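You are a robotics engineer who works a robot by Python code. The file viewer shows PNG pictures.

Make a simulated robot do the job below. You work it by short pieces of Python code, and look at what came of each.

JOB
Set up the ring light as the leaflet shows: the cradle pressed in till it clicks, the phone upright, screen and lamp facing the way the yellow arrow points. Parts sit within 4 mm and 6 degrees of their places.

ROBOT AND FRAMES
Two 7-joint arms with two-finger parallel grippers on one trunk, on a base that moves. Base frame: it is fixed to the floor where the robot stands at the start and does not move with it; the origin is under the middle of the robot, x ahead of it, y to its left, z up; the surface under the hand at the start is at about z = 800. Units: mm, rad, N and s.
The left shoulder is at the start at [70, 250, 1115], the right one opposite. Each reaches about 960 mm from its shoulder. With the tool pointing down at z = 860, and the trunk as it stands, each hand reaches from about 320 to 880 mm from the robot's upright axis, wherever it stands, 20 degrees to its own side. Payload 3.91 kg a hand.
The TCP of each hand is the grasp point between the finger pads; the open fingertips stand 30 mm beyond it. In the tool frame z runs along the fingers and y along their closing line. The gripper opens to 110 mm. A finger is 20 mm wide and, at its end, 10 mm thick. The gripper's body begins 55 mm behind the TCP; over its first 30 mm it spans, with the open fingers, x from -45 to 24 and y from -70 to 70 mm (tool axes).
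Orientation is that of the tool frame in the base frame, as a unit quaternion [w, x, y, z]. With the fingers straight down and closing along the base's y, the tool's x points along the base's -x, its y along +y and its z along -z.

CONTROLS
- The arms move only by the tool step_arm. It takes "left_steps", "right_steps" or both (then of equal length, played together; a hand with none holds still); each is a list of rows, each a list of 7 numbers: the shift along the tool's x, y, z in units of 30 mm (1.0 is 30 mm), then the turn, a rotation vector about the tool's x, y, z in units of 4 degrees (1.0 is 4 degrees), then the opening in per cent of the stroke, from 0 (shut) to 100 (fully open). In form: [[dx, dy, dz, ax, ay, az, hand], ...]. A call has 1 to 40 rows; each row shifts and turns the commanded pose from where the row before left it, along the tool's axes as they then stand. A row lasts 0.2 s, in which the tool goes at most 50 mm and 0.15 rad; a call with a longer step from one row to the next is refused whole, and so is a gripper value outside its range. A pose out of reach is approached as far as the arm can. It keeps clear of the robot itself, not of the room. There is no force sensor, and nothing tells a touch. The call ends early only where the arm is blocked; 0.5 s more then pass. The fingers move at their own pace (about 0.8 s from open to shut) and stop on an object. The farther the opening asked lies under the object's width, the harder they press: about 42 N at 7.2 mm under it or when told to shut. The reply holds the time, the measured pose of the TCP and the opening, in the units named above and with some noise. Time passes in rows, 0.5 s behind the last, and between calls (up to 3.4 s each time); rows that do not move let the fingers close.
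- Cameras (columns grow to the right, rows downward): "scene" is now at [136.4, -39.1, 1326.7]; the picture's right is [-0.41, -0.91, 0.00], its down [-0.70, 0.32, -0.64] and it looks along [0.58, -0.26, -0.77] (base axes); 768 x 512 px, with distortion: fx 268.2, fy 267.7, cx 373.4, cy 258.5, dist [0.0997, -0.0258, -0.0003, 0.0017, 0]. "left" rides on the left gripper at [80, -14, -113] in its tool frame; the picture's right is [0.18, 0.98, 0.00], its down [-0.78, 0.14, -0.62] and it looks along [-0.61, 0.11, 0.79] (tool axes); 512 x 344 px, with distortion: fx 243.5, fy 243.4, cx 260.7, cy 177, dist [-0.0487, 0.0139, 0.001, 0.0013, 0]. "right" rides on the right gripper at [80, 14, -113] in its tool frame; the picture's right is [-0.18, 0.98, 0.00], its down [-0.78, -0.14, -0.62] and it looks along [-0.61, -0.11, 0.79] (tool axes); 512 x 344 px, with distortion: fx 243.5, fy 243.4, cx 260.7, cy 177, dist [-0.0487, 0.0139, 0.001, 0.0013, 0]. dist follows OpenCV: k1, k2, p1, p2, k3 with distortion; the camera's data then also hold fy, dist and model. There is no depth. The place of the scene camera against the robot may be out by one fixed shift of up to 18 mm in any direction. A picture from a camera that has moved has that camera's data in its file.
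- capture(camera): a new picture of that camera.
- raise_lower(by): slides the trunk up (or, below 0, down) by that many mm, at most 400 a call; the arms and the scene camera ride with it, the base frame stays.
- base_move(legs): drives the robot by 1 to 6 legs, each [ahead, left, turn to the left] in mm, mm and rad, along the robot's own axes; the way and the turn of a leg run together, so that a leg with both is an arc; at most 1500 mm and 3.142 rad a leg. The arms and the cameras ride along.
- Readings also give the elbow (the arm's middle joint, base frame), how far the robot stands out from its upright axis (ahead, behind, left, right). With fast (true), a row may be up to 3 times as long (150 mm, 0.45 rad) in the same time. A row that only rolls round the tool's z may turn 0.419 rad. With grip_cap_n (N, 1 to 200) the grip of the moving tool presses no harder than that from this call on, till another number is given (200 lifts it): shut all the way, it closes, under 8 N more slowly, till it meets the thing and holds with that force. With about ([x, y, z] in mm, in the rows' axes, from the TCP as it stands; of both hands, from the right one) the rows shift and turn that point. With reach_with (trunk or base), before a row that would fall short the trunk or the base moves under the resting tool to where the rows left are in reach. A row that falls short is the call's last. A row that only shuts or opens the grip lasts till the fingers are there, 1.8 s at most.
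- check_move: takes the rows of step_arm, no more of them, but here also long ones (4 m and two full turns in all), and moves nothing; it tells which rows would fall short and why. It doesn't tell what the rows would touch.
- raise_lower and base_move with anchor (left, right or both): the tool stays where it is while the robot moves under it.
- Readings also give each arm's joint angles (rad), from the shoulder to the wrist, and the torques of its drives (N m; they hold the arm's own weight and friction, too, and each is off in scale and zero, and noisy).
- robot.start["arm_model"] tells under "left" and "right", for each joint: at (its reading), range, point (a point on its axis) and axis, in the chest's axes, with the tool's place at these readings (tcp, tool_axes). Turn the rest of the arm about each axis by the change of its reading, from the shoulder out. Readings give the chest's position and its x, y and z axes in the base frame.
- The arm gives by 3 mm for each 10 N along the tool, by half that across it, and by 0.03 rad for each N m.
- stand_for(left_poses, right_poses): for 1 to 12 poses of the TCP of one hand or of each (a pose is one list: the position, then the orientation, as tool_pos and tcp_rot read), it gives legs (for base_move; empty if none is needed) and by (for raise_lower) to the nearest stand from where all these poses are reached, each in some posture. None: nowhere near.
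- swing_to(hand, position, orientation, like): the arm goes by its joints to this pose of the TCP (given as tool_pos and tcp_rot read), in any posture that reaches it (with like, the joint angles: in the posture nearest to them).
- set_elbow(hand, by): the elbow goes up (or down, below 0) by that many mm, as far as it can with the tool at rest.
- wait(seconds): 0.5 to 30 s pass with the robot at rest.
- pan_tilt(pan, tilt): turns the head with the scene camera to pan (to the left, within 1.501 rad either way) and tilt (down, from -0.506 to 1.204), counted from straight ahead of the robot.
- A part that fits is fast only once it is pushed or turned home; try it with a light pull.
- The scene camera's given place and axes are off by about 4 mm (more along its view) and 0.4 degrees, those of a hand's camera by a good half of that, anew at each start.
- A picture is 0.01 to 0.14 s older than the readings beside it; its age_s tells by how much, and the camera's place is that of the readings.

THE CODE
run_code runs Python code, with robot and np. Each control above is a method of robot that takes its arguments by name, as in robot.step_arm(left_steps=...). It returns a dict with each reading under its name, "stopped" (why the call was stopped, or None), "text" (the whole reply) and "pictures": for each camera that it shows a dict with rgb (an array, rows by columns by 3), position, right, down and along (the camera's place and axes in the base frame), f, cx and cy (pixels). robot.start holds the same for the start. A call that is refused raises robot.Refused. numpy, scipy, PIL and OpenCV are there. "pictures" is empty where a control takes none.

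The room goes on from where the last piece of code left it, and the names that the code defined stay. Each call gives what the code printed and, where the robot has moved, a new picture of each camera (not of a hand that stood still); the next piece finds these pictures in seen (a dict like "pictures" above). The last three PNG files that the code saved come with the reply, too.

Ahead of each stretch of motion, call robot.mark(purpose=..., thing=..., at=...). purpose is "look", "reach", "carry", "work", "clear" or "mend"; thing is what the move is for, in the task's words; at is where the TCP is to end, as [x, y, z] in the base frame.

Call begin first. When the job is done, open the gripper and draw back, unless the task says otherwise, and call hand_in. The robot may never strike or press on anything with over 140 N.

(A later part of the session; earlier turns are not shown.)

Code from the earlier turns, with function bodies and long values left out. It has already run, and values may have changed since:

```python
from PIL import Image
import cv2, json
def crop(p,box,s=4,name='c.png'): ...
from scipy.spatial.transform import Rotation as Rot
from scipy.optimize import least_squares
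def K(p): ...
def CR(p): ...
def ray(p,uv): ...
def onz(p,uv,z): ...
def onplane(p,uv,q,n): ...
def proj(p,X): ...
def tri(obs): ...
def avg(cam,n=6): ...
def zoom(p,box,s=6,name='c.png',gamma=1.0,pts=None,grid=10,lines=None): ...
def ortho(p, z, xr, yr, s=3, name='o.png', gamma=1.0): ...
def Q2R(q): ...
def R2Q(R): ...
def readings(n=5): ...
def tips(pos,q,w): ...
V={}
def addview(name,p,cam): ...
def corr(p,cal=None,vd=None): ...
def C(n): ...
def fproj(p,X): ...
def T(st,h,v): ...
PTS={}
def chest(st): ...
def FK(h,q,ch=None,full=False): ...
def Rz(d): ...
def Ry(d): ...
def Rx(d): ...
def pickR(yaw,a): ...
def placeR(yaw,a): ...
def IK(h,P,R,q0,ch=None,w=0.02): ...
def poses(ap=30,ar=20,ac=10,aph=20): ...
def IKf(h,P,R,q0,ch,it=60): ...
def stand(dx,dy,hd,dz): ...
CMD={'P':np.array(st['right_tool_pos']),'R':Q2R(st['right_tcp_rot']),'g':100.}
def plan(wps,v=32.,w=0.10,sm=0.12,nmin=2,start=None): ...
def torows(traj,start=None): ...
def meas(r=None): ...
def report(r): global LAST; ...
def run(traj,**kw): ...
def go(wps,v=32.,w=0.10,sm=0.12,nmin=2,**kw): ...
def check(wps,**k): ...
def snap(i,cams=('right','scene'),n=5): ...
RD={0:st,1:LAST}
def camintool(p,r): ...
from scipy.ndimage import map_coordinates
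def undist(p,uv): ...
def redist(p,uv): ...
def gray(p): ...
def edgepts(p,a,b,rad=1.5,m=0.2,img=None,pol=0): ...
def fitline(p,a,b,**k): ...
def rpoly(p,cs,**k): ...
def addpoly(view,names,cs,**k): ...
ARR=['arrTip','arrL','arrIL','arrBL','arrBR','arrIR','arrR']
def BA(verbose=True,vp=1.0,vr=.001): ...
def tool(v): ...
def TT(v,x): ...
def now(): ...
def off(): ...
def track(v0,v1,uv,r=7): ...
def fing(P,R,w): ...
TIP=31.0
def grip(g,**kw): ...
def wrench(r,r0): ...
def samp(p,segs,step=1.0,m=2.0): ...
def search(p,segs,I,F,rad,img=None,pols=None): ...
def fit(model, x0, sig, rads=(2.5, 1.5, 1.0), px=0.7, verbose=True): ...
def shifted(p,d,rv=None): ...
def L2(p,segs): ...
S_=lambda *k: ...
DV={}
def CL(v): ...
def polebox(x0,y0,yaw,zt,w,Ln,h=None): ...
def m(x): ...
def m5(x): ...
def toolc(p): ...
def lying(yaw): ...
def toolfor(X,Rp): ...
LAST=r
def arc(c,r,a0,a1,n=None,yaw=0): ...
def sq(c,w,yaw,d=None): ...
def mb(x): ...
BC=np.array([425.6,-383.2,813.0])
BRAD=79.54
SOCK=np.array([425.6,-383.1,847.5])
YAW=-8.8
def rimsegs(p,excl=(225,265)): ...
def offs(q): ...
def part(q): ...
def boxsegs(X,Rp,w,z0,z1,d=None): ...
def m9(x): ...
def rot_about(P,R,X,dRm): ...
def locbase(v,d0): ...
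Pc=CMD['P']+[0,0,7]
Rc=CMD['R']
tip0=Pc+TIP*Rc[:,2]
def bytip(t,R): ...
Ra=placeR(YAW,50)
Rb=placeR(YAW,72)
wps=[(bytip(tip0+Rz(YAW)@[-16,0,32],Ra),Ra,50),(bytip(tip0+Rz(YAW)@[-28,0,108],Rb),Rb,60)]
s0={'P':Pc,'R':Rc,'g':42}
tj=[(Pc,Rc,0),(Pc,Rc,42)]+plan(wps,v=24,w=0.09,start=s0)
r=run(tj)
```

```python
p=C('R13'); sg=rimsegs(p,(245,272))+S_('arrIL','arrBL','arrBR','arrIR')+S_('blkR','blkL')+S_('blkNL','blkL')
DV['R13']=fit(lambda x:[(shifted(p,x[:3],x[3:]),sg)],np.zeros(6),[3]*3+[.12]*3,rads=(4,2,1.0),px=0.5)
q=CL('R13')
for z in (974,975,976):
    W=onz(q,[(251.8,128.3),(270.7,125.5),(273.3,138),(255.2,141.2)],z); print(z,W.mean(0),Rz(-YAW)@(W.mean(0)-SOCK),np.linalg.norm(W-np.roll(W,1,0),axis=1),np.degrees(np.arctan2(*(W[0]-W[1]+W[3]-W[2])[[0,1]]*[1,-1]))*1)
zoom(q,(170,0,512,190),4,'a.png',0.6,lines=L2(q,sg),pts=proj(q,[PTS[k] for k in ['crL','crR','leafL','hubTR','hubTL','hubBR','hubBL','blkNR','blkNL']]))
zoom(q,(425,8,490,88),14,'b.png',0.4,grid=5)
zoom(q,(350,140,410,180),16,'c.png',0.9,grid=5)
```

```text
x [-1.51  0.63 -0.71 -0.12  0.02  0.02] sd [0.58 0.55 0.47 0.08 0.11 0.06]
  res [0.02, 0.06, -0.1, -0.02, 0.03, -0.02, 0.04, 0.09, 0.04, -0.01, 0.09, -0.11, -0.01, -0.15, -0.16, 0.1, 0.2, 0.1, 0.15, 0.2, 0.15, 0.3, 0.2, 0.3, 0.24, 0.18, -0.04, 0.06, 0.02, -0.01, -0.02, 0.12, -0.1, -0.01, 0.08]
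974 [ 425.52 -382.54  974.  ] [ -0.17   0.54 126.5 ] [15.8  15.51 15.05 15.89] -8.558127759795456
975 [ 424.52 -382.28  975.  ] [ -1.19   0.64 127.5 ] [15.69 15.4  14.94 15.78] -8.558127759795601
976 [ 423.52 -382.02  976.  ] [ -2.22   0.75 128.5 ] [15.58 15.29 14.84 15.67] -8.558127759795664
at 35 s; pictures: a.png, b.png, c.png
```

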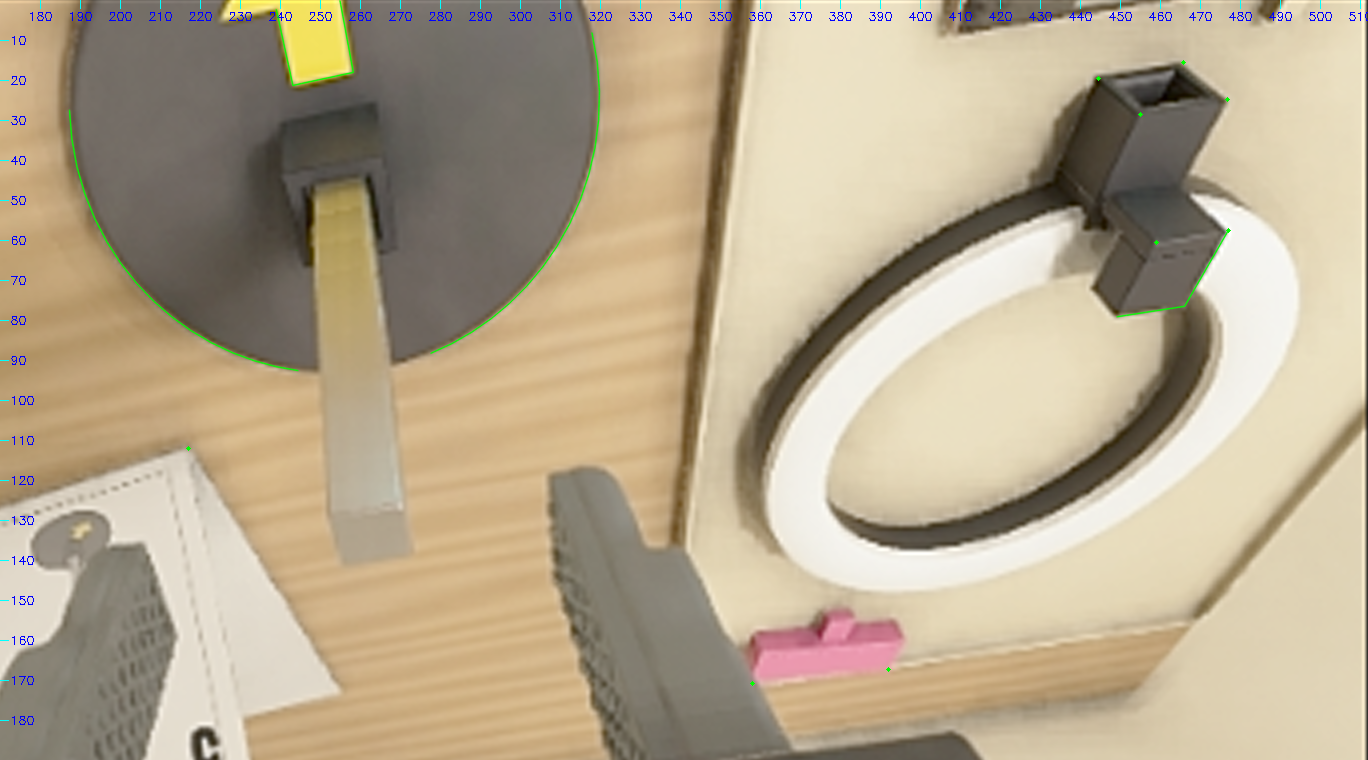

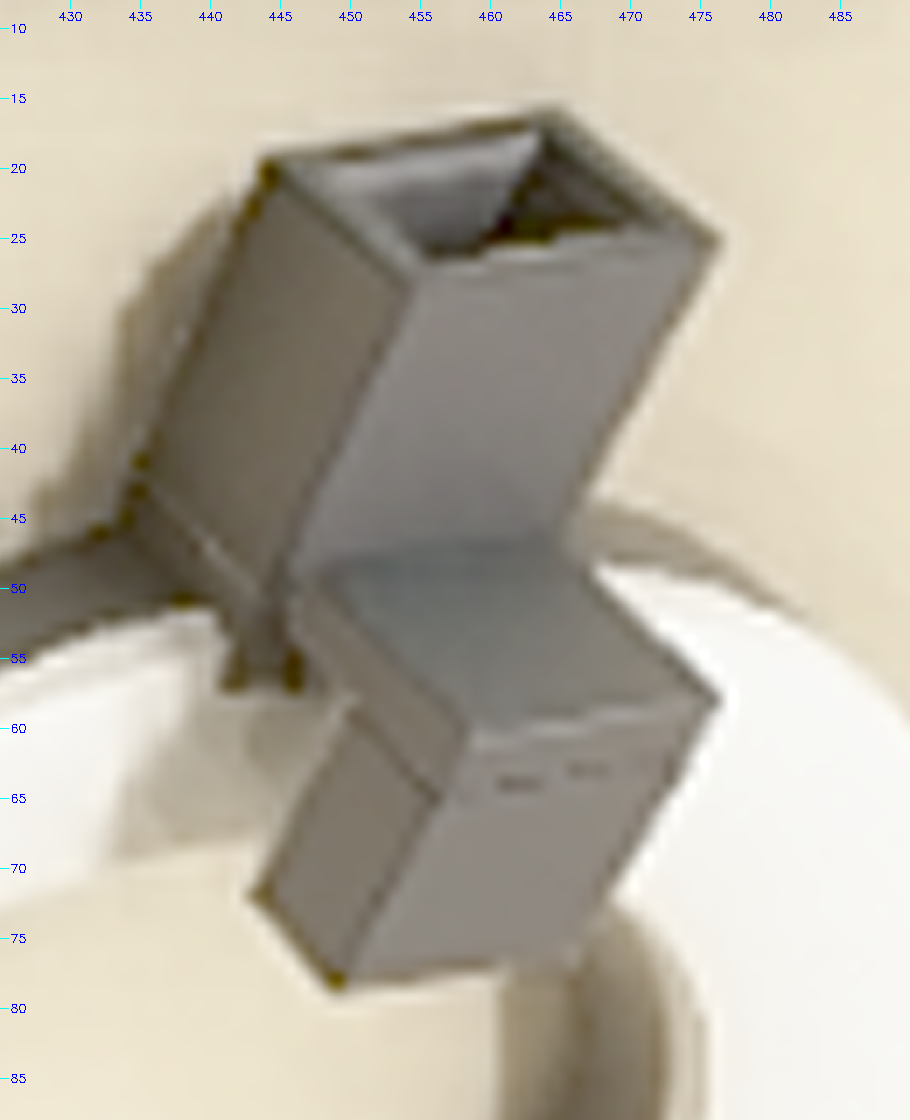

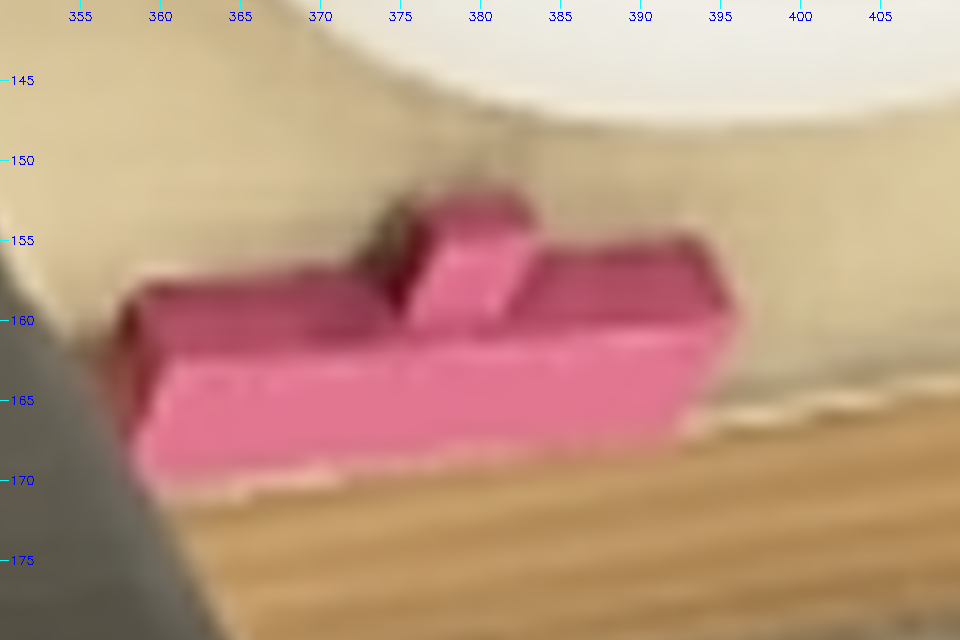

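```python
def box(lo,hi): return (np.array(lo,float),np.array(hi,float))
def bedges(b):
    lo,hi=b; E=[]
    for ax in range(3):
        o=[i for i in range(3) if i!=ax]
        for s1 in (0,1):
            for s2 in (0,1):
                a=lo.copy();c=hi.copy()
                for k,s_ in zip(o,(s1,s2)): a[k]=c[k]=(lo,hi)[s_][k]
                E.append((a,c))
    return E
def hits(o,X,b,short=0.6):
    d=X-o; L=np.linalg.norm(d,axis=1); d=d/L[:,None]
    with np.errstate(divide='ignore',invalid='ignore'):
        t1=(b[0]-o)/d;t2=(b[1]-o)/d
    tn=np.minimum(t1,t2).max(1);tf=np.maximum(t1,t2).min(1)
    return (tn<tf-0.3)&(tf>0)&(tn<L-short)
def handboxes(w): return [box((-12.5,w/2-.5,-60),(12.5,w/2+12,33)),box((-12.5,-w/2-12,-60),(12.5,-w/2+.5,33)),box((-12.5,w/2,-60),(12.5,w/2+17,4)),box((-12.5,-w/2-17,-60),(12.5,-w/2,4)),box((-45,-75,-100),(26,75,-52))]
def visible(p,X,Rp,edges,boxes,w=None,sub=7.,extra=None):
    # returns list of (edge index, f0, f1)
    out=[]; o=Rp.T@(p['position']-X)
    if w is not None: P,R=toolc(p); ot=R.T@(p['position']-P)
    for i,(a,b) in enumerate(edges):
        f=np.linspace(0,1,41); Q=a+(b-a)*f[:,None]; W=X+Q@Rp.T
        ok=np.ones(41,bool)
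        for bx in boxes: ok&=~hits(o,Q,bx)
        if w is not None:
            for bx in handboxes(w): ok&=~hits(ot,(W-P)@R,bx)
        u=fproj(p,W); H,Wd=p['rgb'].shape[:2]; ok&=(u[:,0]>2)&(u[:,0]<Wd-3)&(u[:,1]>2)&(u[:,1]<H-3)
        if extra is not None: ok&=extra(W,u)
        k=0
        while k<41:
            if ok[k]:
                j=k
                while j<40 and ok[j+1]: j+=1
                if np.linalg.norm(u[j]-u[k])>3.0: out.append((i,f[k],f[j]))
                k=j
            k+=1
    return out
def place(edges,vis,X,Rp): return [(X+Rp@(edges[i][0]+(edges[i][1]-edges[i][0])*f0),X+Rp@(edges[i][0]+(edges[i][1]-edges[i][0])*f1)) for i,f0,f1 in vis]
def ringmodel(g):
    a,hl,b,fr,z0,z1,bk,rc,ro,ri,tw=g
    hub=box((-a,-a,0),(a,a,hl)); plate=box((-a,-a,hl),(a,a,38)); blk=box((-fr,-b,z0+5),(-bk,b,z1)); arm=box((-fr,-b,z0),(-a,b,z0+5))
    E=[e for e in bedges(hub) if not(e[0][2]==hl and e[1][2]==hl)]+[e for e in bedges(blk) if not(e[0][2]==z0+5 and e[1][2]==z0+5)]+[e for e in bedges(arm) if e[0][2]==z0 and e[1][2]==z0 and e[0][0]==-fr]
    return E,[hub,plate,blk,arm]
G0=[12.7,30,10.5,41.4,24,50.3,21,125,96,70,10]
RX=np.array([488.6,-138.6,813.9]); RR0=lying(-9.6)
WID={'R0':110,'R1':110,'R2':40,'R3':22,'R4':22,'R5':15,'R13':66}
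E,B=ringmodel(G0); VIS={v:visible(CL(v),RX,RR0,E,B,w) for v,w in WID.items()}
def mr(x):
    E,B=ringmodel(list(x[6:13])+G0[7:]); X=RX+x[:3]; Rp=Rot.from_rotvec(np.radians(x[3:6])).as_matrix()@RR0
    return [(CL_[v],place(E,VIS[v],X,Rp)) for v in WID]
CL_={v:CL(v) for v in WID}
xr=fit(mr,np.r_[np.zeros(6),G0[:7]],[1]*3+[1]*3+[1,.01,1,1,1,1,2],rads=(1.5,1.0),px=0.6,verbose=False); print(xr)
M=mr(xr)
zoom(V['R13'],(425,8,490,88),12,'a.png',0.4,grid=5,lines=L2(*M[6]))
zoom(V['R3'],(5,145,115,240),10,'b.png',0.45,lines=L2(*M[3]))
ortho(CL('R13'),824,(480,740),(-280,-40),4,'c.png',0.7)
```

```text
[ 0.12  0.16 -0.55  0.05 -0.79 -0.07 12.94 30.   10.8  41.78 24.48 50.49 21.55]
at 35 s; pictures: a.png, b.png, c.png
```

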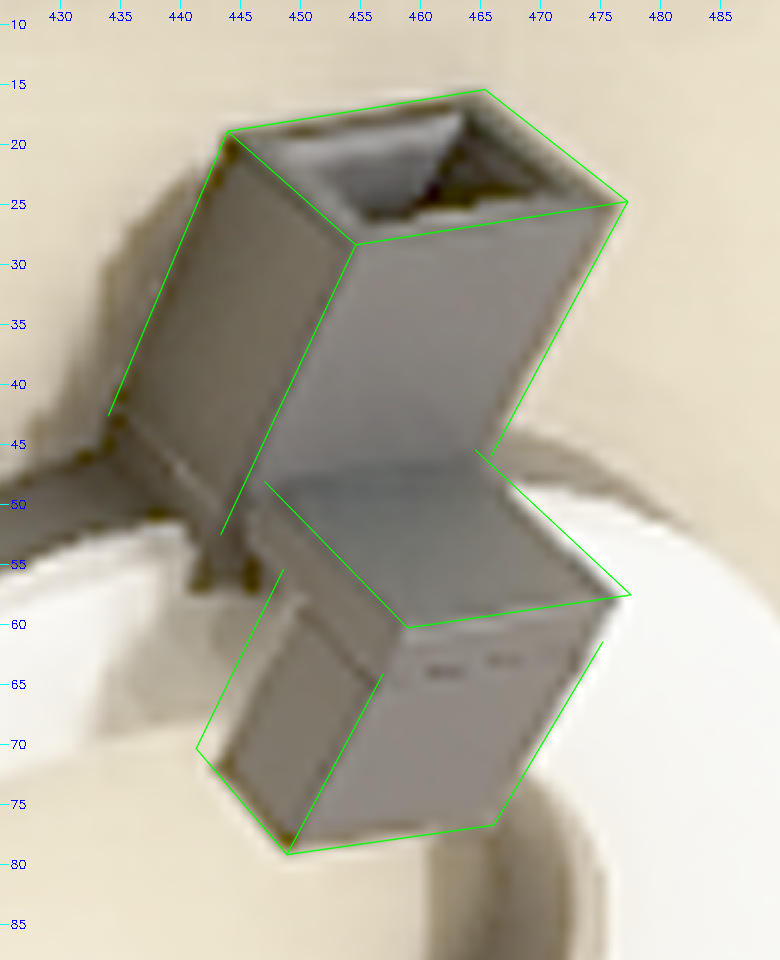

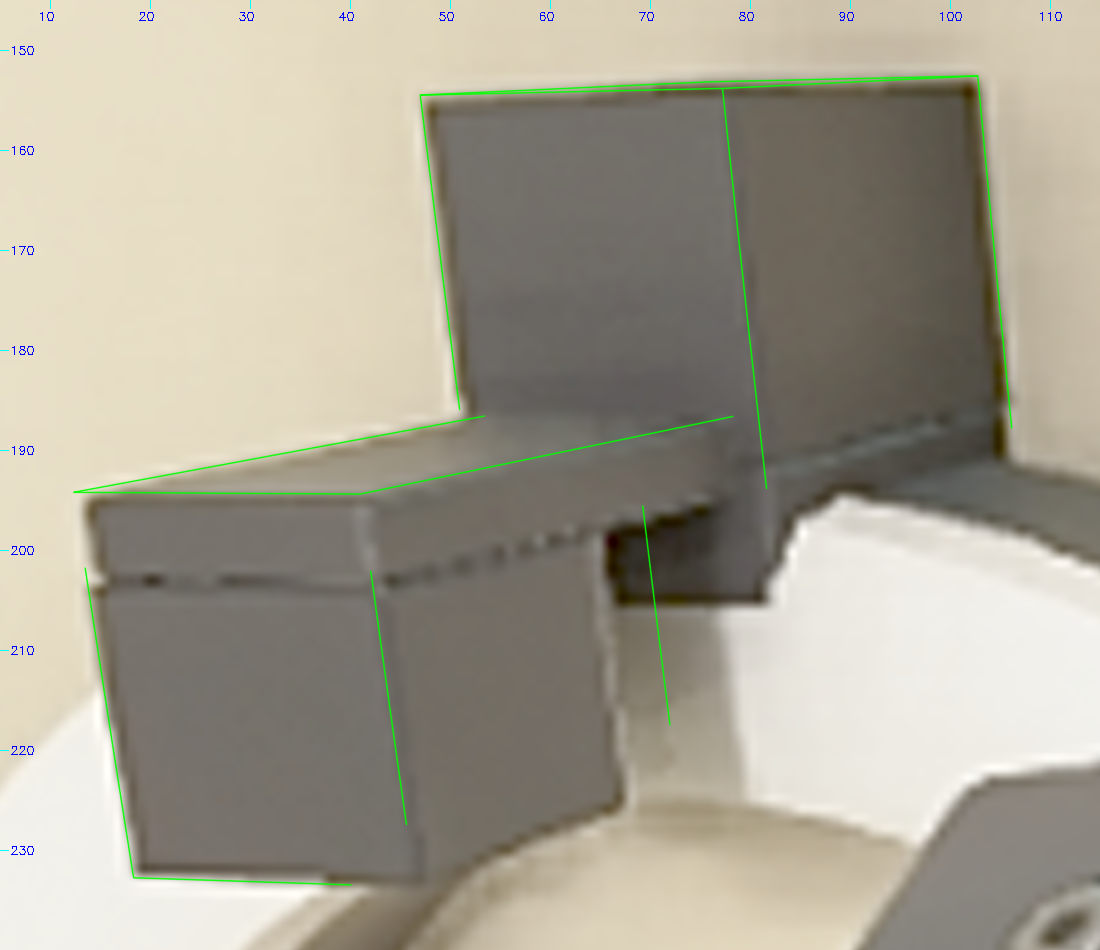

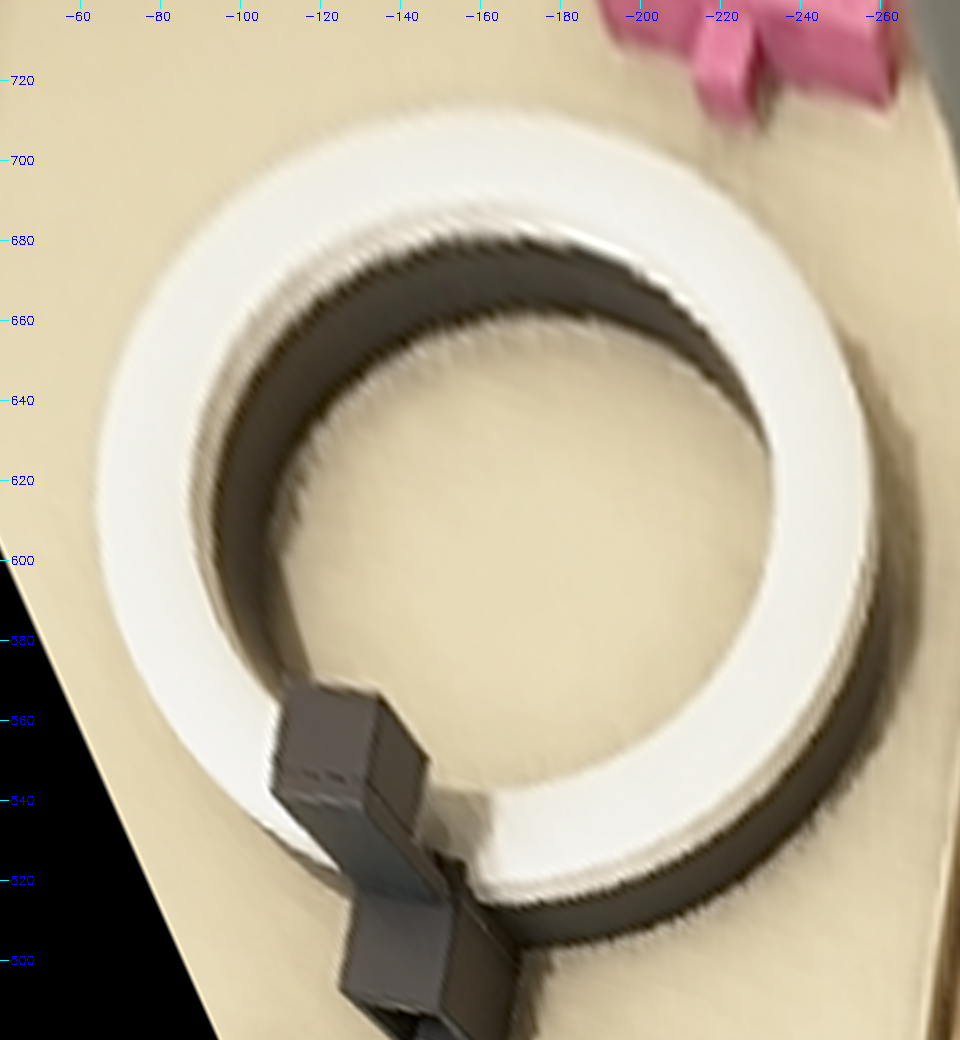

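```python
print(tri([(CL('R9'),(206.3,154)),(CL('R13'),(221.5,189)),(C('S0'),(467,185))]))
print(tri([(CL('R9'),(179,65.5)),(CL('R13'),(211.5,117.5)),(CL('R8'),(193.3,86.5))]))
print(tri([(CL('R9'),(10,127.5)),(CL('R13'),(67.5,171.5)),(CL('R8'),(33.5,149)),(C('R0'),(70,182.4))]))
print(tri([(C('S0'),(456.7,108.8)),(C('S13'),(438.5,185)),(C('SU'),(576.5,407))]))
for v in ['R11']:
    p=shifted(C(v),DV['R9'][:3]); sg=rimsegs(p,(218,275))+S_('arrBL','arrBR')
    DV[v]=fit(lambda x:[(shifted(p,x[:3],x[3:]),sg)],np.zeros(6),[2]*3+[.12]*3,rads=(3,1.5,1.0),px=0.5)+np.r_[DV['R9'][:3],0,0,0]; print(DV[v])
```

```text
(array([ 582.54, -498.53,  912.1 ]), [[0.4, -0.5], [0.2, -0.1], [0.5, -0.3]])
(array([ 524.97, -492.58,  807.53]), [[-0.4, 0.0], [0.4, 0.1], [-0.2, -0.1]])
(array([ 533.34, -824.95,  814.93]), [[0.4, 0.1], [-0.2, -1.5], [0.4, 1.0], [-0.4, 0.4]])
(array([ 662.9 , -476.97, 1067.25]), [[0.8, -0.2], [0.5, 0.6], [-2.1, -1.2]])
x [0.35 0.17 0.98 0.09 0.04 0.  ] sd [0.44 0.51 0.33 0.11 0.1  0.12]
  res [-0.03, -0.02, 0.05, 0.03, 0.1, 0.12, 0.07, -0.04, -0.02, -0.06, -0.14, -0.2, -0.11, 0.02, -0.05, -0.11, 0.02, 0.06, 0.06, 0.07, 0.05, 0.04, 0.13, 0.04, -0.18, -0.17]
[-5.43 -0.46  0.21  0.09  0.04  0.  ]
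at 35 s; pictures: none, as the robot has not moved
```

```python
A_=np.array([524.97,-492.58,807.53]);B_=np.array([582.54,-498.53,912.1]);C_=np.array([533.34,-824.95,814.93])
LN=np.cross(B_-A_,C_-A_);LN/=np.linalg.norm(LN); LU=np.cross([0,0,1.],LN);LU/=np.linalg.norm(LU); LU*=np.sign(-LU[1]); LV=np.cross(LN,LU); LV*=np.sign(LV[2]); print(LN,LU,LV)
WID.update({'R8':15,'R9':15,'R11':15})
from scipy.ndimage import gaussian_filter
def occl(p,W,w,others=()):
    P,R=toolc(p); ot=R.T@(p['position']-P); bad=np.zeros(len(W),bool)
    for bx in handboxes(w): bad|=hits(ot,(W-P)@R,bx)
    for X,Rp,bs in others:
        for bx in bs: bad|=hits(Rp.T@(p['position']-X),(W-X)@Rp,bx)
    u=fproj(p,W); H,Wd=p['rgb'].shape[:2]
    return bad|(u[:,0]<1)|(u[:,0]>Wd-2)|(u[:,1]<1)|(u[:,1]>H-2)|((W-p['position'])@p['along']<10)
gg=np.arange(-12,12.1,1.0); GU,GV=np.meshgrid(gg,gg); GRID=GU.reshape(-1,1)*LU+GV.reshape(-1,1)*LV
def patch(p,X,d=(0,0),G=None):
    u=fproj(p,X+GRID)+d; a=map_coordinates(G,[u[:,1],u[:,0]],order=1,mode='nearest').reshape(GU.shape)
    a=gaussian_filter(a,1.0); a=a-a.mean(); return (a/(a.std()+1e-6)).ravel(),a.std()
def ptrack(pr,Gr,p,G,X,rad=2):
    t,_=patch(pr,X,G=Gr); best=None
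    for dx in np.arange(-rad,rad+.1,1):
        for dy in np.arange(-rad,rad+.1,1):
            e=np.mean((patch(p,X,(dx,dy),G)[0]-t)**2)
            if best is None or e<best[0]: best=(e,np.array([dx,dy],float))
    d=best[1]
    for it in range(5):
        f=patch(p,X,d,G)[0]-t; J=np.array([(patch(p,X,d+e,G)[0]-patch(p,X,d-e,G)[0])/0.5 for e in np.eye(2)*.25]).T
        d=d-np.clip(np.linalg.lstsq(J,f,rcond=None)[0],-.7,.7)
    return fproj(p,X)[0]+d,np.sqrt(np.mean(f**2))
POLEB=(np.array([425.3,-382.7,815]),Rz(YAW),[box((-12,-12,0),(12,12,200))])
# candidate corners from the rectified view R9
us=np.arange(0,330,1.);vs_=np.arange(0,200,1.);UU,VV=np.meshgrid(us,vs_)
Wg=A_+UU.reshape(-1,1)*LU+VV.reshape(-1,1)*LV
p9=CL('R9'); u=fproj(p9,Wg); rect=map_coordinates(gray(p9),[u[:,1],u[:,0]],order=1,mode='nearest').reshape(UU.shape)
mask=(~occl(p9,Wg,15)).reshape(UU.shape).astype(np.uint8); mask=cv2.erode(mask,np.ones((29,29),np.uint8))
cs=cv2.goodFeaturesToTrack(gaussian_filter(rect,1.5).astype(np.float32),60,0.03,13,mask=mask,blockSize=11).reshape(-1,2)
LF=[A_+c[0]*LU+c[1]*LV for c in cs]; print(len(LF))
views=['R0','R1','R8','R9','R11','R13']; PV={v:CL(v) for v in views}; GV_={v:gray(V[v]) for v in views}
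TR=[]
for X in LF:
    o={'R9':fproj(p9,X)[0]}
    for v in views:
        if v=='R9' or occl(PV[v],X+GRID[::4],WID[v]).any(): continue
        uv,e=ptrack(p9,GV_['R9'],PV[v],GV_[v],X)
        if e<0.3: o[v]=uv
    TR.append(o)
print({v:sum(v in o for o in TR) for v in views})
Image.fromarray(np.flipud(rect).astype(np.uint8)).resize((990,600)).save('a.png')
```

```text
[ 0.88  0.01 -0.48] [ 0.01 -1.   -0.  ] [0.48 0.01 0.88]
51
{'R0': 7, 'R1': 5, 'R8': 34, 'R9': 51, 'R11': 37, 'R13': 15}
at 35 s; pictures: a.png
```

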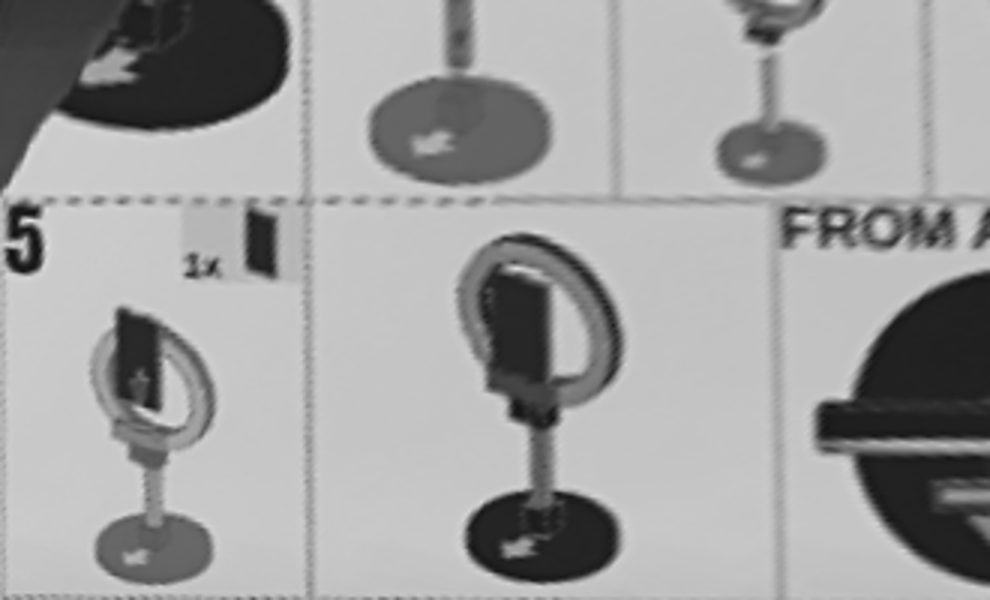

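```python
def fit(model,x0,sig,rads=(2.5,1.5,1.0),px=0.7,verbose=True,extra=None):
    x=np.array(x0,float); x0=x.copy(); sig=np.array(sig,float)
    for rad in rads:
        M=model(x); D=[]
        for m in M:
            I,F=samp(m[0],m[1]); D.append((I,F)+search(m[0],m[1],I,F,rad,*m[2:]))
        def parts(x):
            out=[]
            for m,(I,F,e,n,w) in zip(model(x),D):
                S=np.array(m[1],float); X=S[I,0]+(S[I,1]-S[I,0])*F[:,None]
                out.append(((fproj(m[0],X)-e)*n).sum(1))
            return out
        def res(z):
            xx=x0+z*sig
            return np.concatenate([z]+[r*d[4]/px for r,d in zip(parts(xx),D)]+([extra(xx)] if extra else []))
        s=least_squares(res,(x-x0)/sig,loss='soft_l1',f_scale=1.0); x=x0+s.x*sig
    sd=np.sqrt(np.diag(np.linalg.inv(s.jac.T@s.jac)))*sig
    if verbose:
        print('x',x,'\nsd',sd)
        if verbose>1:
            for r,d in zip(parts(x),D): print('  res',[round(float(np.average(r[d[0]==i],weights=d[4][d[0]==i]+1e-9)),2) for i in sorted(set(d[0]))])
        if extra: print('extra rms',np.sqrt(np.mean(extra(x)**2)))
    return x
SG={'R0':arc(BC,BRAD,-90,110)+S_(*ARR,ARR[0]),'R1':arc(BC,BRAD,-175,20)+S_(*ARR,ARR[0]),'R8':rimsegs(PV['R8']),'R9':rimsegs(PV['R9']),'R11':rimsegs(PV['R11'],(218,275))+S_('arrBL','arrBR'),
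    'R13':rimsegs(PV['R13'],(245,272))+S_('arrIL','arrBL','arrBR','arrIR')+S_('blkR','blkL')+S_('blkNL','blkL')}
uv9=np.array([o['R9'] for o in TR]); d9=ray(p9,uv9)
def vw(x): return {v:shifted(PV[v],x[6*i:6*i+3],x[6*i+3:6*i+6]) for i,v in enumerate(views)}
def lpts(x):
    n=LN+x[37]*LU+x[38]*LV; i=views.index('R9'); d=d9@Rot.from_rotvec(np.radians(x[6*i+3:6*i+6])).as_matrix().T; o=p9['position']+x[6*i:6*i+3]
    return o+d*(((A_+x[36]*LN-o)@n)/(d@n))[:,None]
def ex(x):
    Wv=vw(x);X=lpts(x);r=[]
    for v in views:
        if v!='R9':
            k=[i for i,o in enumerate(TR) if v in o]; r.append(((fproj(Wv[v],X[k])-np.array([TR[i][v] for i in k]))/0.2).ravel())
    return np.concatenate(r)
sig=np.r_[[.3]*3,[.03]*3,[.3]*3,[.03]*3,np.tile([2.5]*3+[.15]*3,4),3,.03,.03]
xl=fit(lambda x:[(p,SG[v]) for v,p in vw(x).items()],np.zeros(39),sig,rads=(1.2,1.0),px=0.5,extra=ex)
for i,v in enumerate(views): print(v,xl[6*i:6*i+6],'total',DV.get(v,np.zeros(6))+xl[6*i:6*i+6])
```

```text
x [-0.14  0.01  0.16 -0.    0.   -0.   -0.   -0.05 -0.09  0.01  0.01  0.01  0.16 -0.17  1.06  0.05  0.17  0.06  0.06 -0.36 -0.44 -0.06  0.01  0.18 -0.12 -0.75
  0.05 -0.04  0.02  0.31  0.01  0.1   0.06 -0.    0.01 -0.04 -1.4   0.02 -0.01] 
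sd [0.19 0.18 0.26 0.02 0.03 0.03 0.19 0.19 0.23 0.03 0.03 0.03 0.58 0.35 0.58 0.06 0.1  0.06 0.49 0.28 0.41 0.06 0.08 0.06 0.38 0.26 0.27 0.06 0.08 0.05 0.54
 0.28 0.47 0.04 0.11 0.04 0.28 0.   0.  ]
extra rms 0.5181820636645477
R0 [-0.14  0.01  0.16 -0.    0.   -0.  ] total [-0.14  0.01  0.16 -0.    0.   -0.  ]
R1 [-0.   -0.05 -0.09  0.01  0.01  0.01] total [-0.   -0.05 -0.09  0.01  0.01  0.01]
R8 [ 0.16 -0.17  1.06  0.05  0.17  0.06] total [-2.78 -1.52  1.62  0.04  0.19  0.05]
R9 [ 0.06 -0.36 -0.44 -0.06  0.01  0.18] total [-5.72 -0.99 -1.21 -0.04  0.04  0.18]
R11 [-0.12 -0.75  0.05 -0.04  0.02  0.31] total [-5.55 -1.21  0.26  0.05  0.06  0.31]
R13 [ 0.01  0.1   0.06 -0.    0.01 -0.04] total [-1.5   0.73 -0.66 -0.13  0.02 -0.02]
at 35 s; pictures: none, as the robot has not moved
```

```python
LFX=lpts(xl); n=LN+xl[37]*LU+xl[38]*LV; LN=n/np.linalg.norm(n); LU=LU-(LU@LN)*LN; LU/=np.linalg.norm(LU); LV=np.cross(LN,LU); LV*=np.sign(LV[2]); LA=LFX.mean(0)
GRID=GU.reshape(-1,1)*LU+GV.reshape(-1,1)*LV
for i,v in enumerate(views): DV[v]=DV.get(v,np.zeros(6))+xl[6*i:6*i+6]
RX=RX+xr[:3]; RR0=Rot.from_rotvec(np.radians(xr[3:6])).as_matrix()@RR0; G0=list(xr[6:13])+G0[7:]; G0[6]=24.3
Rg=pickR(-9.65,25); tipg=RX+Rz(-9.65)@[12,0,0]; tipg[2]=808; Pg=bytip(tipg,Rg); print(tipg,Pg)
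o=np.array([-1.5,0,0])
Rm=pickR(-9,0)
wps=[(bytip((420,-270,1000),Rm),Rm,50),(Pg-o+[0,0,48],Rg,40)]
check(wps+[(Pg-o,Rg,40)])
robot.mark(purpose='reach',thing='ring lamp',at=Pg.tolist())
r=go(wps,v=34,w=0.11,sm=0.25)
snap(14); RD[14]=LAST
zoom(V['R14'],(190,60,350,215),7,'a.png',0.5)
```

```text
[ 500.55 -140.46  808.  ] [ 513.47 -142.65  836.1 ]
every row is in reach
t 39.3 stopped None P [ 515.8 -143.6  885.1] err [ 0.83 -0.95  1.  ] roterr [ 0.01 -0.08 -0.34] w 44.0
 q [1.147, 0.562, -1.625, 1.51, 1.618, -1.459, 1.101] tau [24.89, 3.61, 8.89, 3.13, 0.12, -0.19, -0.01] elbow [387.7, -444.2, 1174.7] chest [6.8, 0.2, 1318.1]
at 39 s; pictures: scene, right, a.png
```

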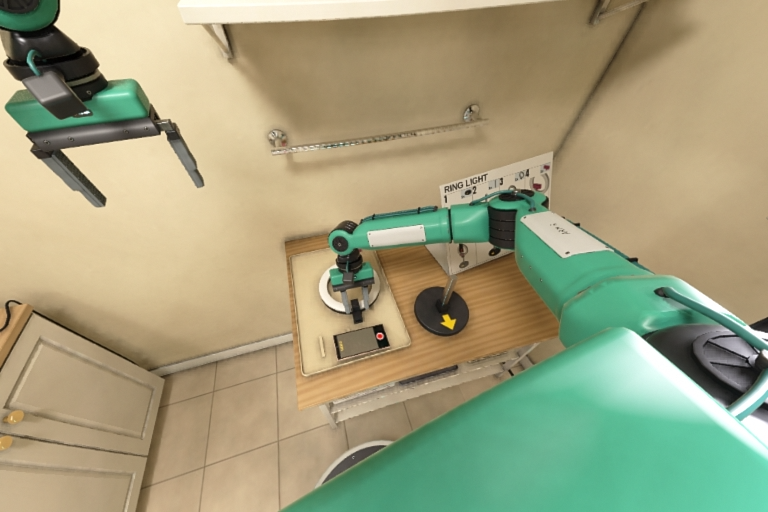

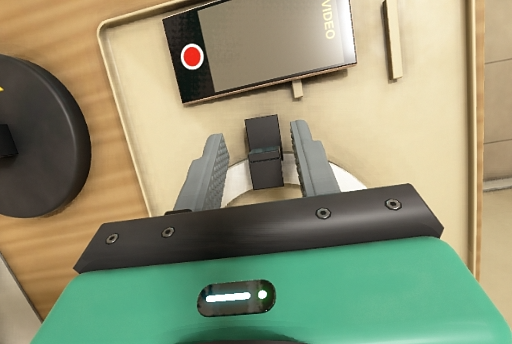

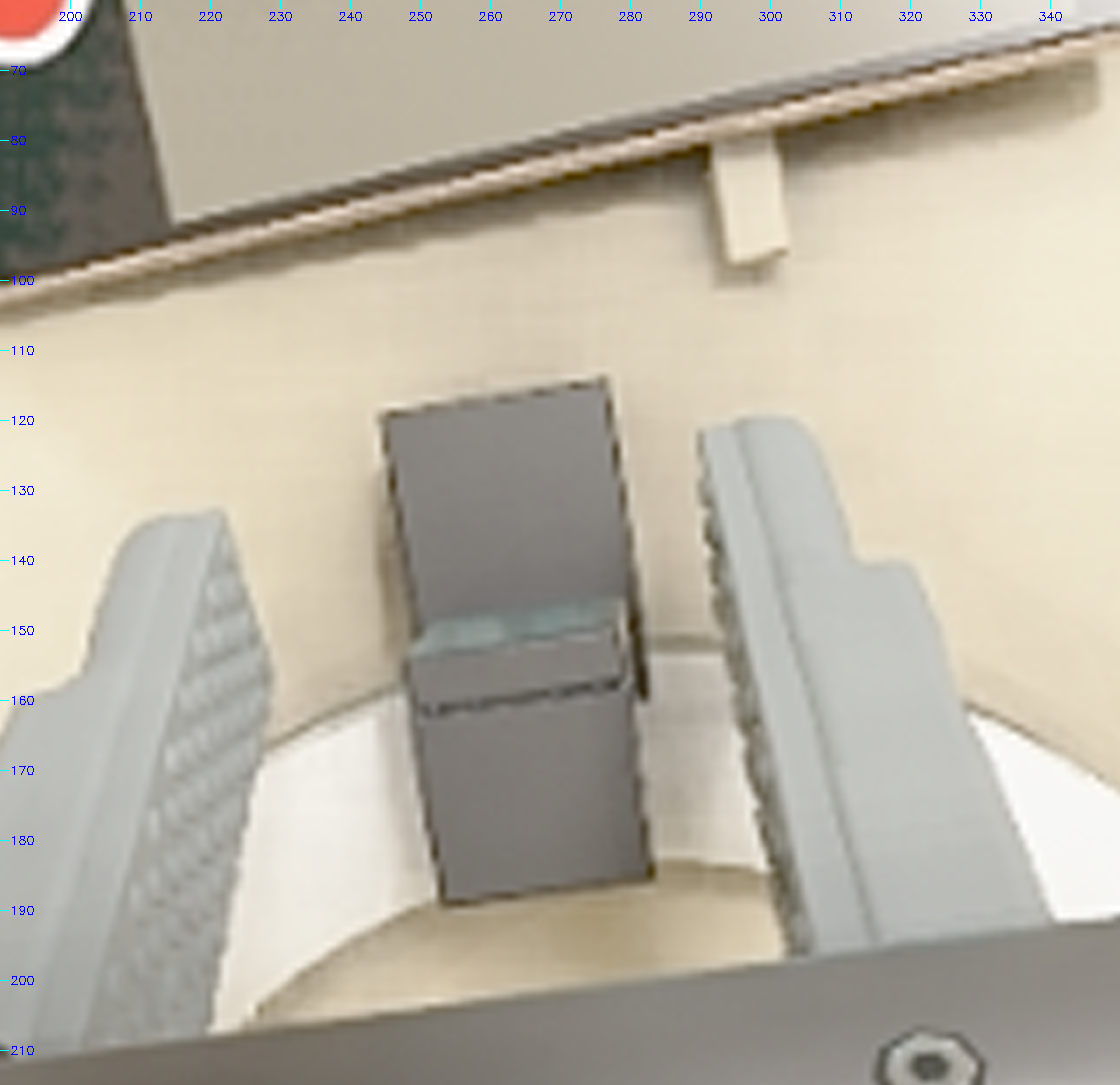

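```python
E,B=ringmodel(G0)
def ringsegs(p,X,Rp,w): return place(E,visible(p,X,Rp,E,B,w),X,Rp)
def clip(p,segs,w,others=()):
    out=[]
    for a,b in segs:
        f=np.linspace(0,1,21); W=a+(b-a)*f[:,None]; ok=~occl(p,W,w,others); k=np.where(ok)[0]
        if len(k)>2:
            runs=np.split(k,np.where(np.diff(k)>1)[0]+1); k=max(runs,key=len)
            if np.linalg.norm(np.diff(fproj(p,W[k[[0,-1]]]),axis=0))>3: out.append((W[k[0]],W[k[-1]]))
    return out
phsegs=S_('scTf','scBf','scBn')+S_('phBRn','phBRf')+S_('scTn','scTf')
p=C('R14'); sg=clip(p,phsegs+arc(BC,BRAD,-50,10),44)+ringsegs(p,RX,RR0,44)
DV['R14']=fit(lambda x:[(shifted(p,x[:3],x[3:]),sg)],np.zeros(6),[2.5]*3+[.12]*3,rads=(3,1.5,1.0),px=0.5,verbose=2)
q=CL('R14'); zoom(q,(0,0,400,230),3,'a.png',0.5,lines=L2(q,sg))
o,dR=offs(q); print(o,np.degrees(Rot.from_matrix(dR).as_rotvec()),toolc(q)[0]-Pg)
```

```text
x [-0.04 -0.81 -0.12 -0.    0.05  0.06] 
sd [0.31 0.22 0.15 0.06 0.09 0.03]
  res [0.02, -0.2, -0.26, -0.16, 0.49, 0.56, 0.42, 0.54, 0.25, -0.04, -0.26, -0.19, -0.08, -0.2, 0.44, 0.16, -0.1, -0.12, -0.36, 0.38, -0.09, -0.04, -1.01, 0.27]
[ 1.58 -2.02  0.57] [-0.08  0.07 -0.32] [ 3.08 -2.02 48.57]
at 39 s; pictures: a.png
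```

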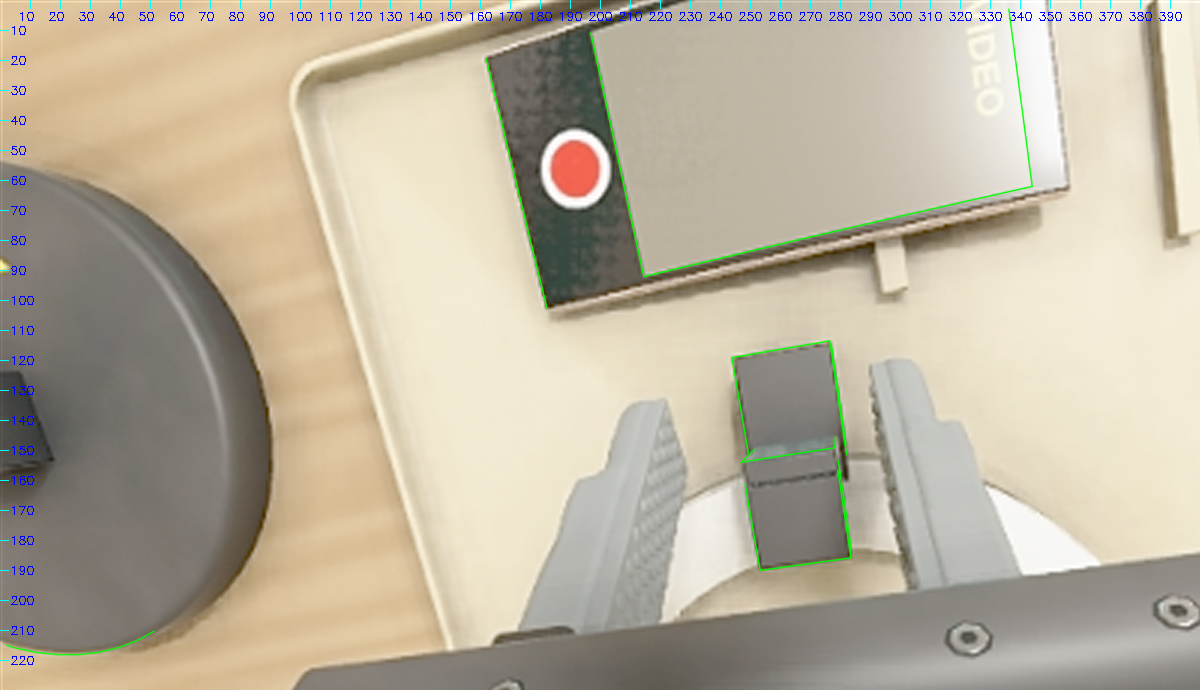

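```python
Rc=dR.T@Rg
r=go([(Pg-o+[0,0,32],Rc,36),(Pg-o,Rc,34)],v=14,sm=0.3)
W=wrench(r,RD[14]); print(W)
snap(15,('right',)); p=shifted(C('R15'),DV['R14'][:3]); sg=clip(p,phsegs,37)
DV['R15']=fit(lambda x:[(shifted(p,x[:3],x[3:]),sg+ringsegs(p,RX,RR0,37))],np.zeros(6),[2]*3+[.12]*3,rads=(3,1.5,1.0),px=0.5,verbose=2)+np.r_[DV['R14'][:3],0,0,0]
q=CL('R15'); e=toolc(q)[0]-Pg; print(e)
zoom(q,(100,0,400,230),4,'a.png',0.5,lines=L2(q,sg+ringsegs(q,RX,RR0,37)))
if W[2]<8 and np.abs(e).max()<2.2:
    grip(0); snap(16); RD[16]=LAST
    zoom(V['R16'],(190,60,350,215),7,'b.png',0.5)
```

```text
t 41.1 stopped None P [ 513.1 -141.9  835.7] err [ 1.22 -1.26  0.17] roterr [ 0.18  0.08 -0.12] w 37.3
 q [1.079, 0.522, -1.639, 1.424, 1.573, -1.405, 1.049] tau [25.5, 3.82, 8.35, 3.28, 0.1, -0.3, 0.01] elbow [386.0, -428.8, 1149.1] chest [6.8, 0.4, 1318.1]
[ 0.76  0.48 -1.15  0.34  0.23 -0.12]
x [ 4.68 -5.56  0.37  2.04  2.01 -0.  ] 
sd [0.41 0.23 0.31 0.08 0.16 0.03]
  res [0.07, -0.17, -0.17, 0.36, 0.92, -0.4, 0.17, 0.42, -1.52, -1.39, -0.33, 0.63, -0.27, 0.25]
[-1.45  0.35 -0.53]
t 41.7 stopped None P [ 514.8 -143.1  836.3] err [ 2.92 -2.46  0.77] roterr [ 0.18  0.08 -0.12] w 26.1
 q [1.079, 0.524, -1.639, 1.426, 1.573, -1.405, 1.049] tau [24.81, 3.46, 8.59, 2.88, 0.26, -0.32, -0.06] elbow [381.8, -431.9, 1146.0] chest [6.8, 0.2, 1318.1]
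at 42 s; pictures: scene, right, a.png, b.png
```

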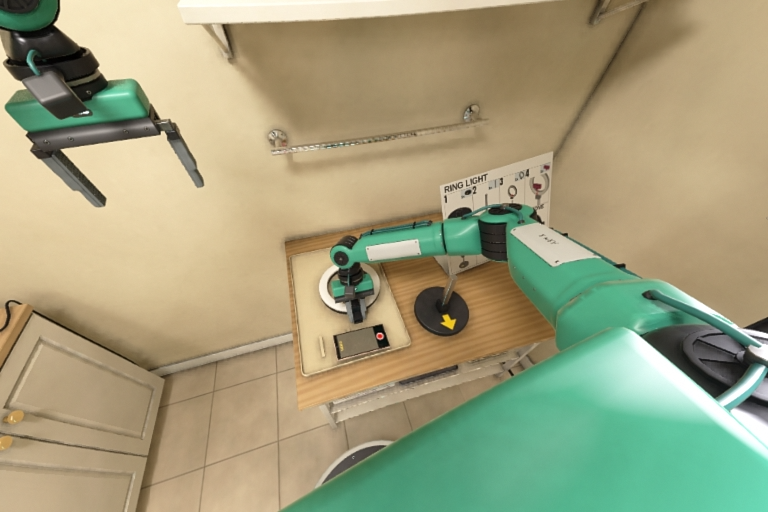

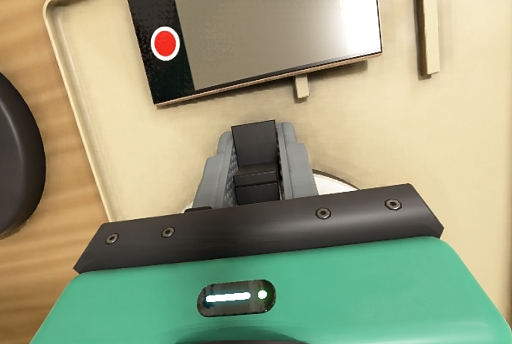

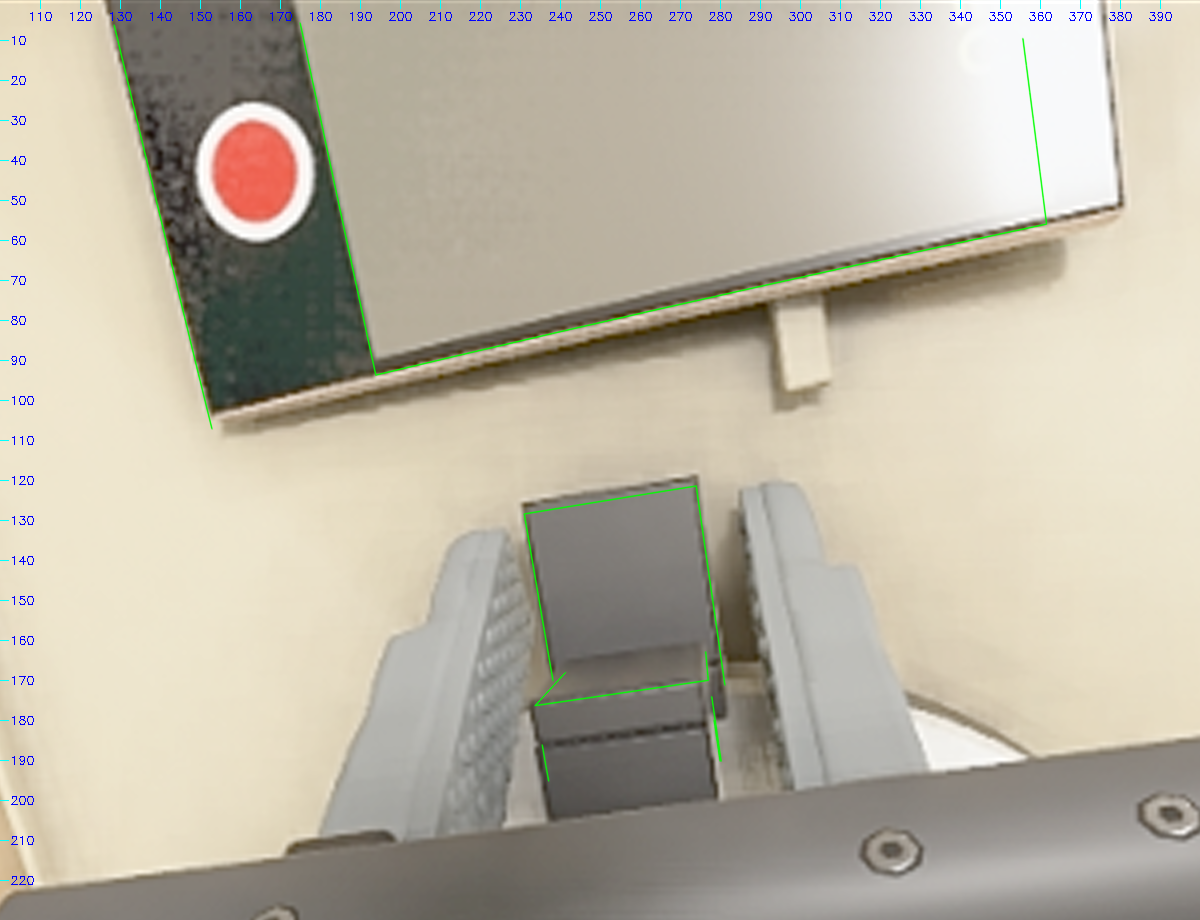

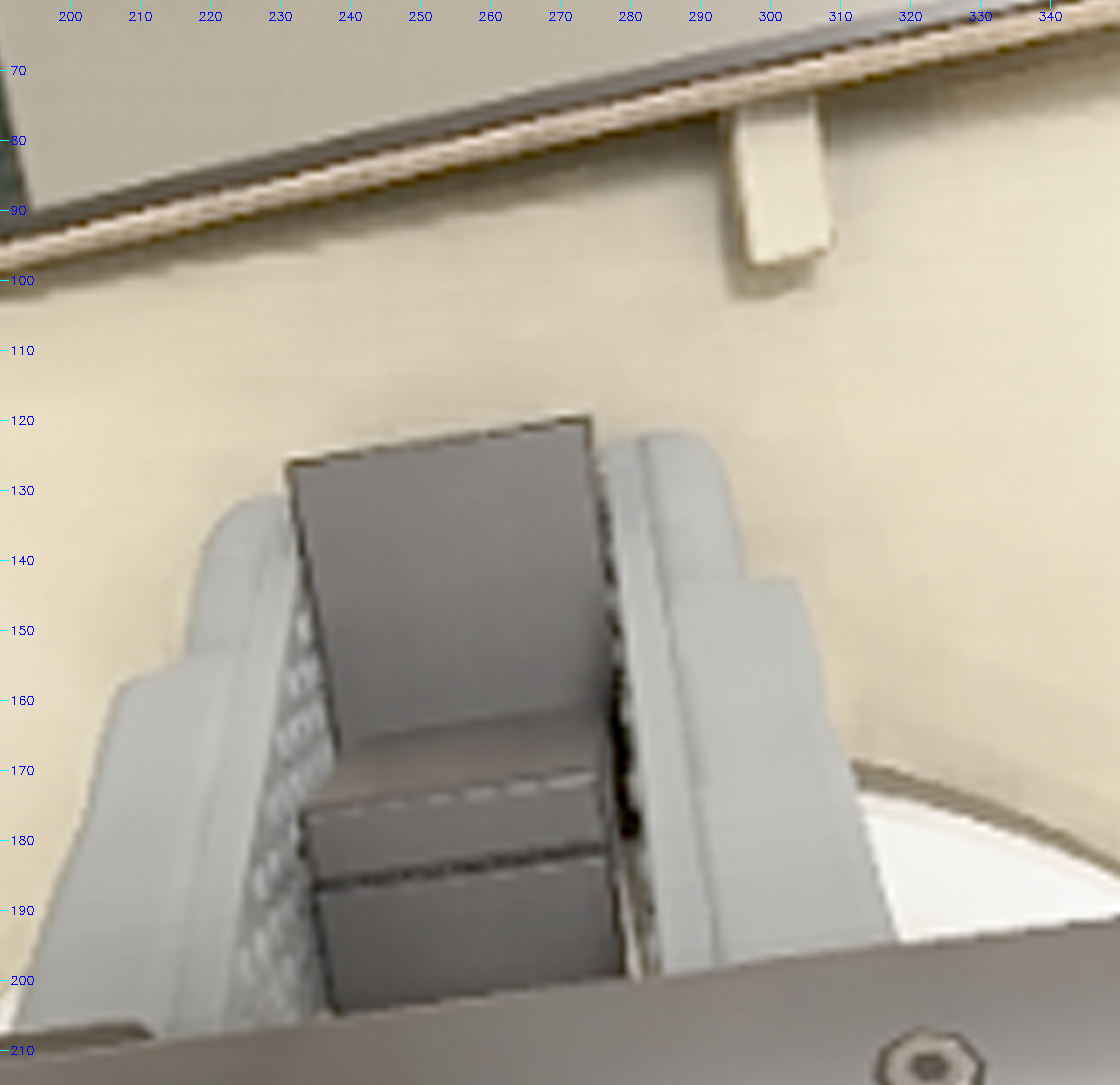

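```python
zoom(V['R16'],(140,15,220,110),10,'a.png',0.8,grid=5)
zoom(V['R16'],(340,20,400,70),10,'b.png',1.5,grid=5)
def redc(p,uv,r=25):
    a=p['rgb'].astype(float); m=np.clip((a[...,0]-a[...,1])/np.maximum(a[...,0],1)/0.55,0,1); m[m<0.3]=0
    Y,X=np.mgrid[:m.shape[0],:m.shape[1]]; m=m*(np.hypot(X-uv[0],Y-uv[1])<r); return np.array([(m*X).sum(),(m*Y).sum()])/m.sum()
print(redc(V['R16'],(164,43),20),redc(V['R14'],(191,56),16),fproj(CL('R14'),PTS['red']))
```

```text
[163.96  43.13] [191.64  56.18] [[191.6   56.25]]
at 42 s; pictures: a.png, b.png
```

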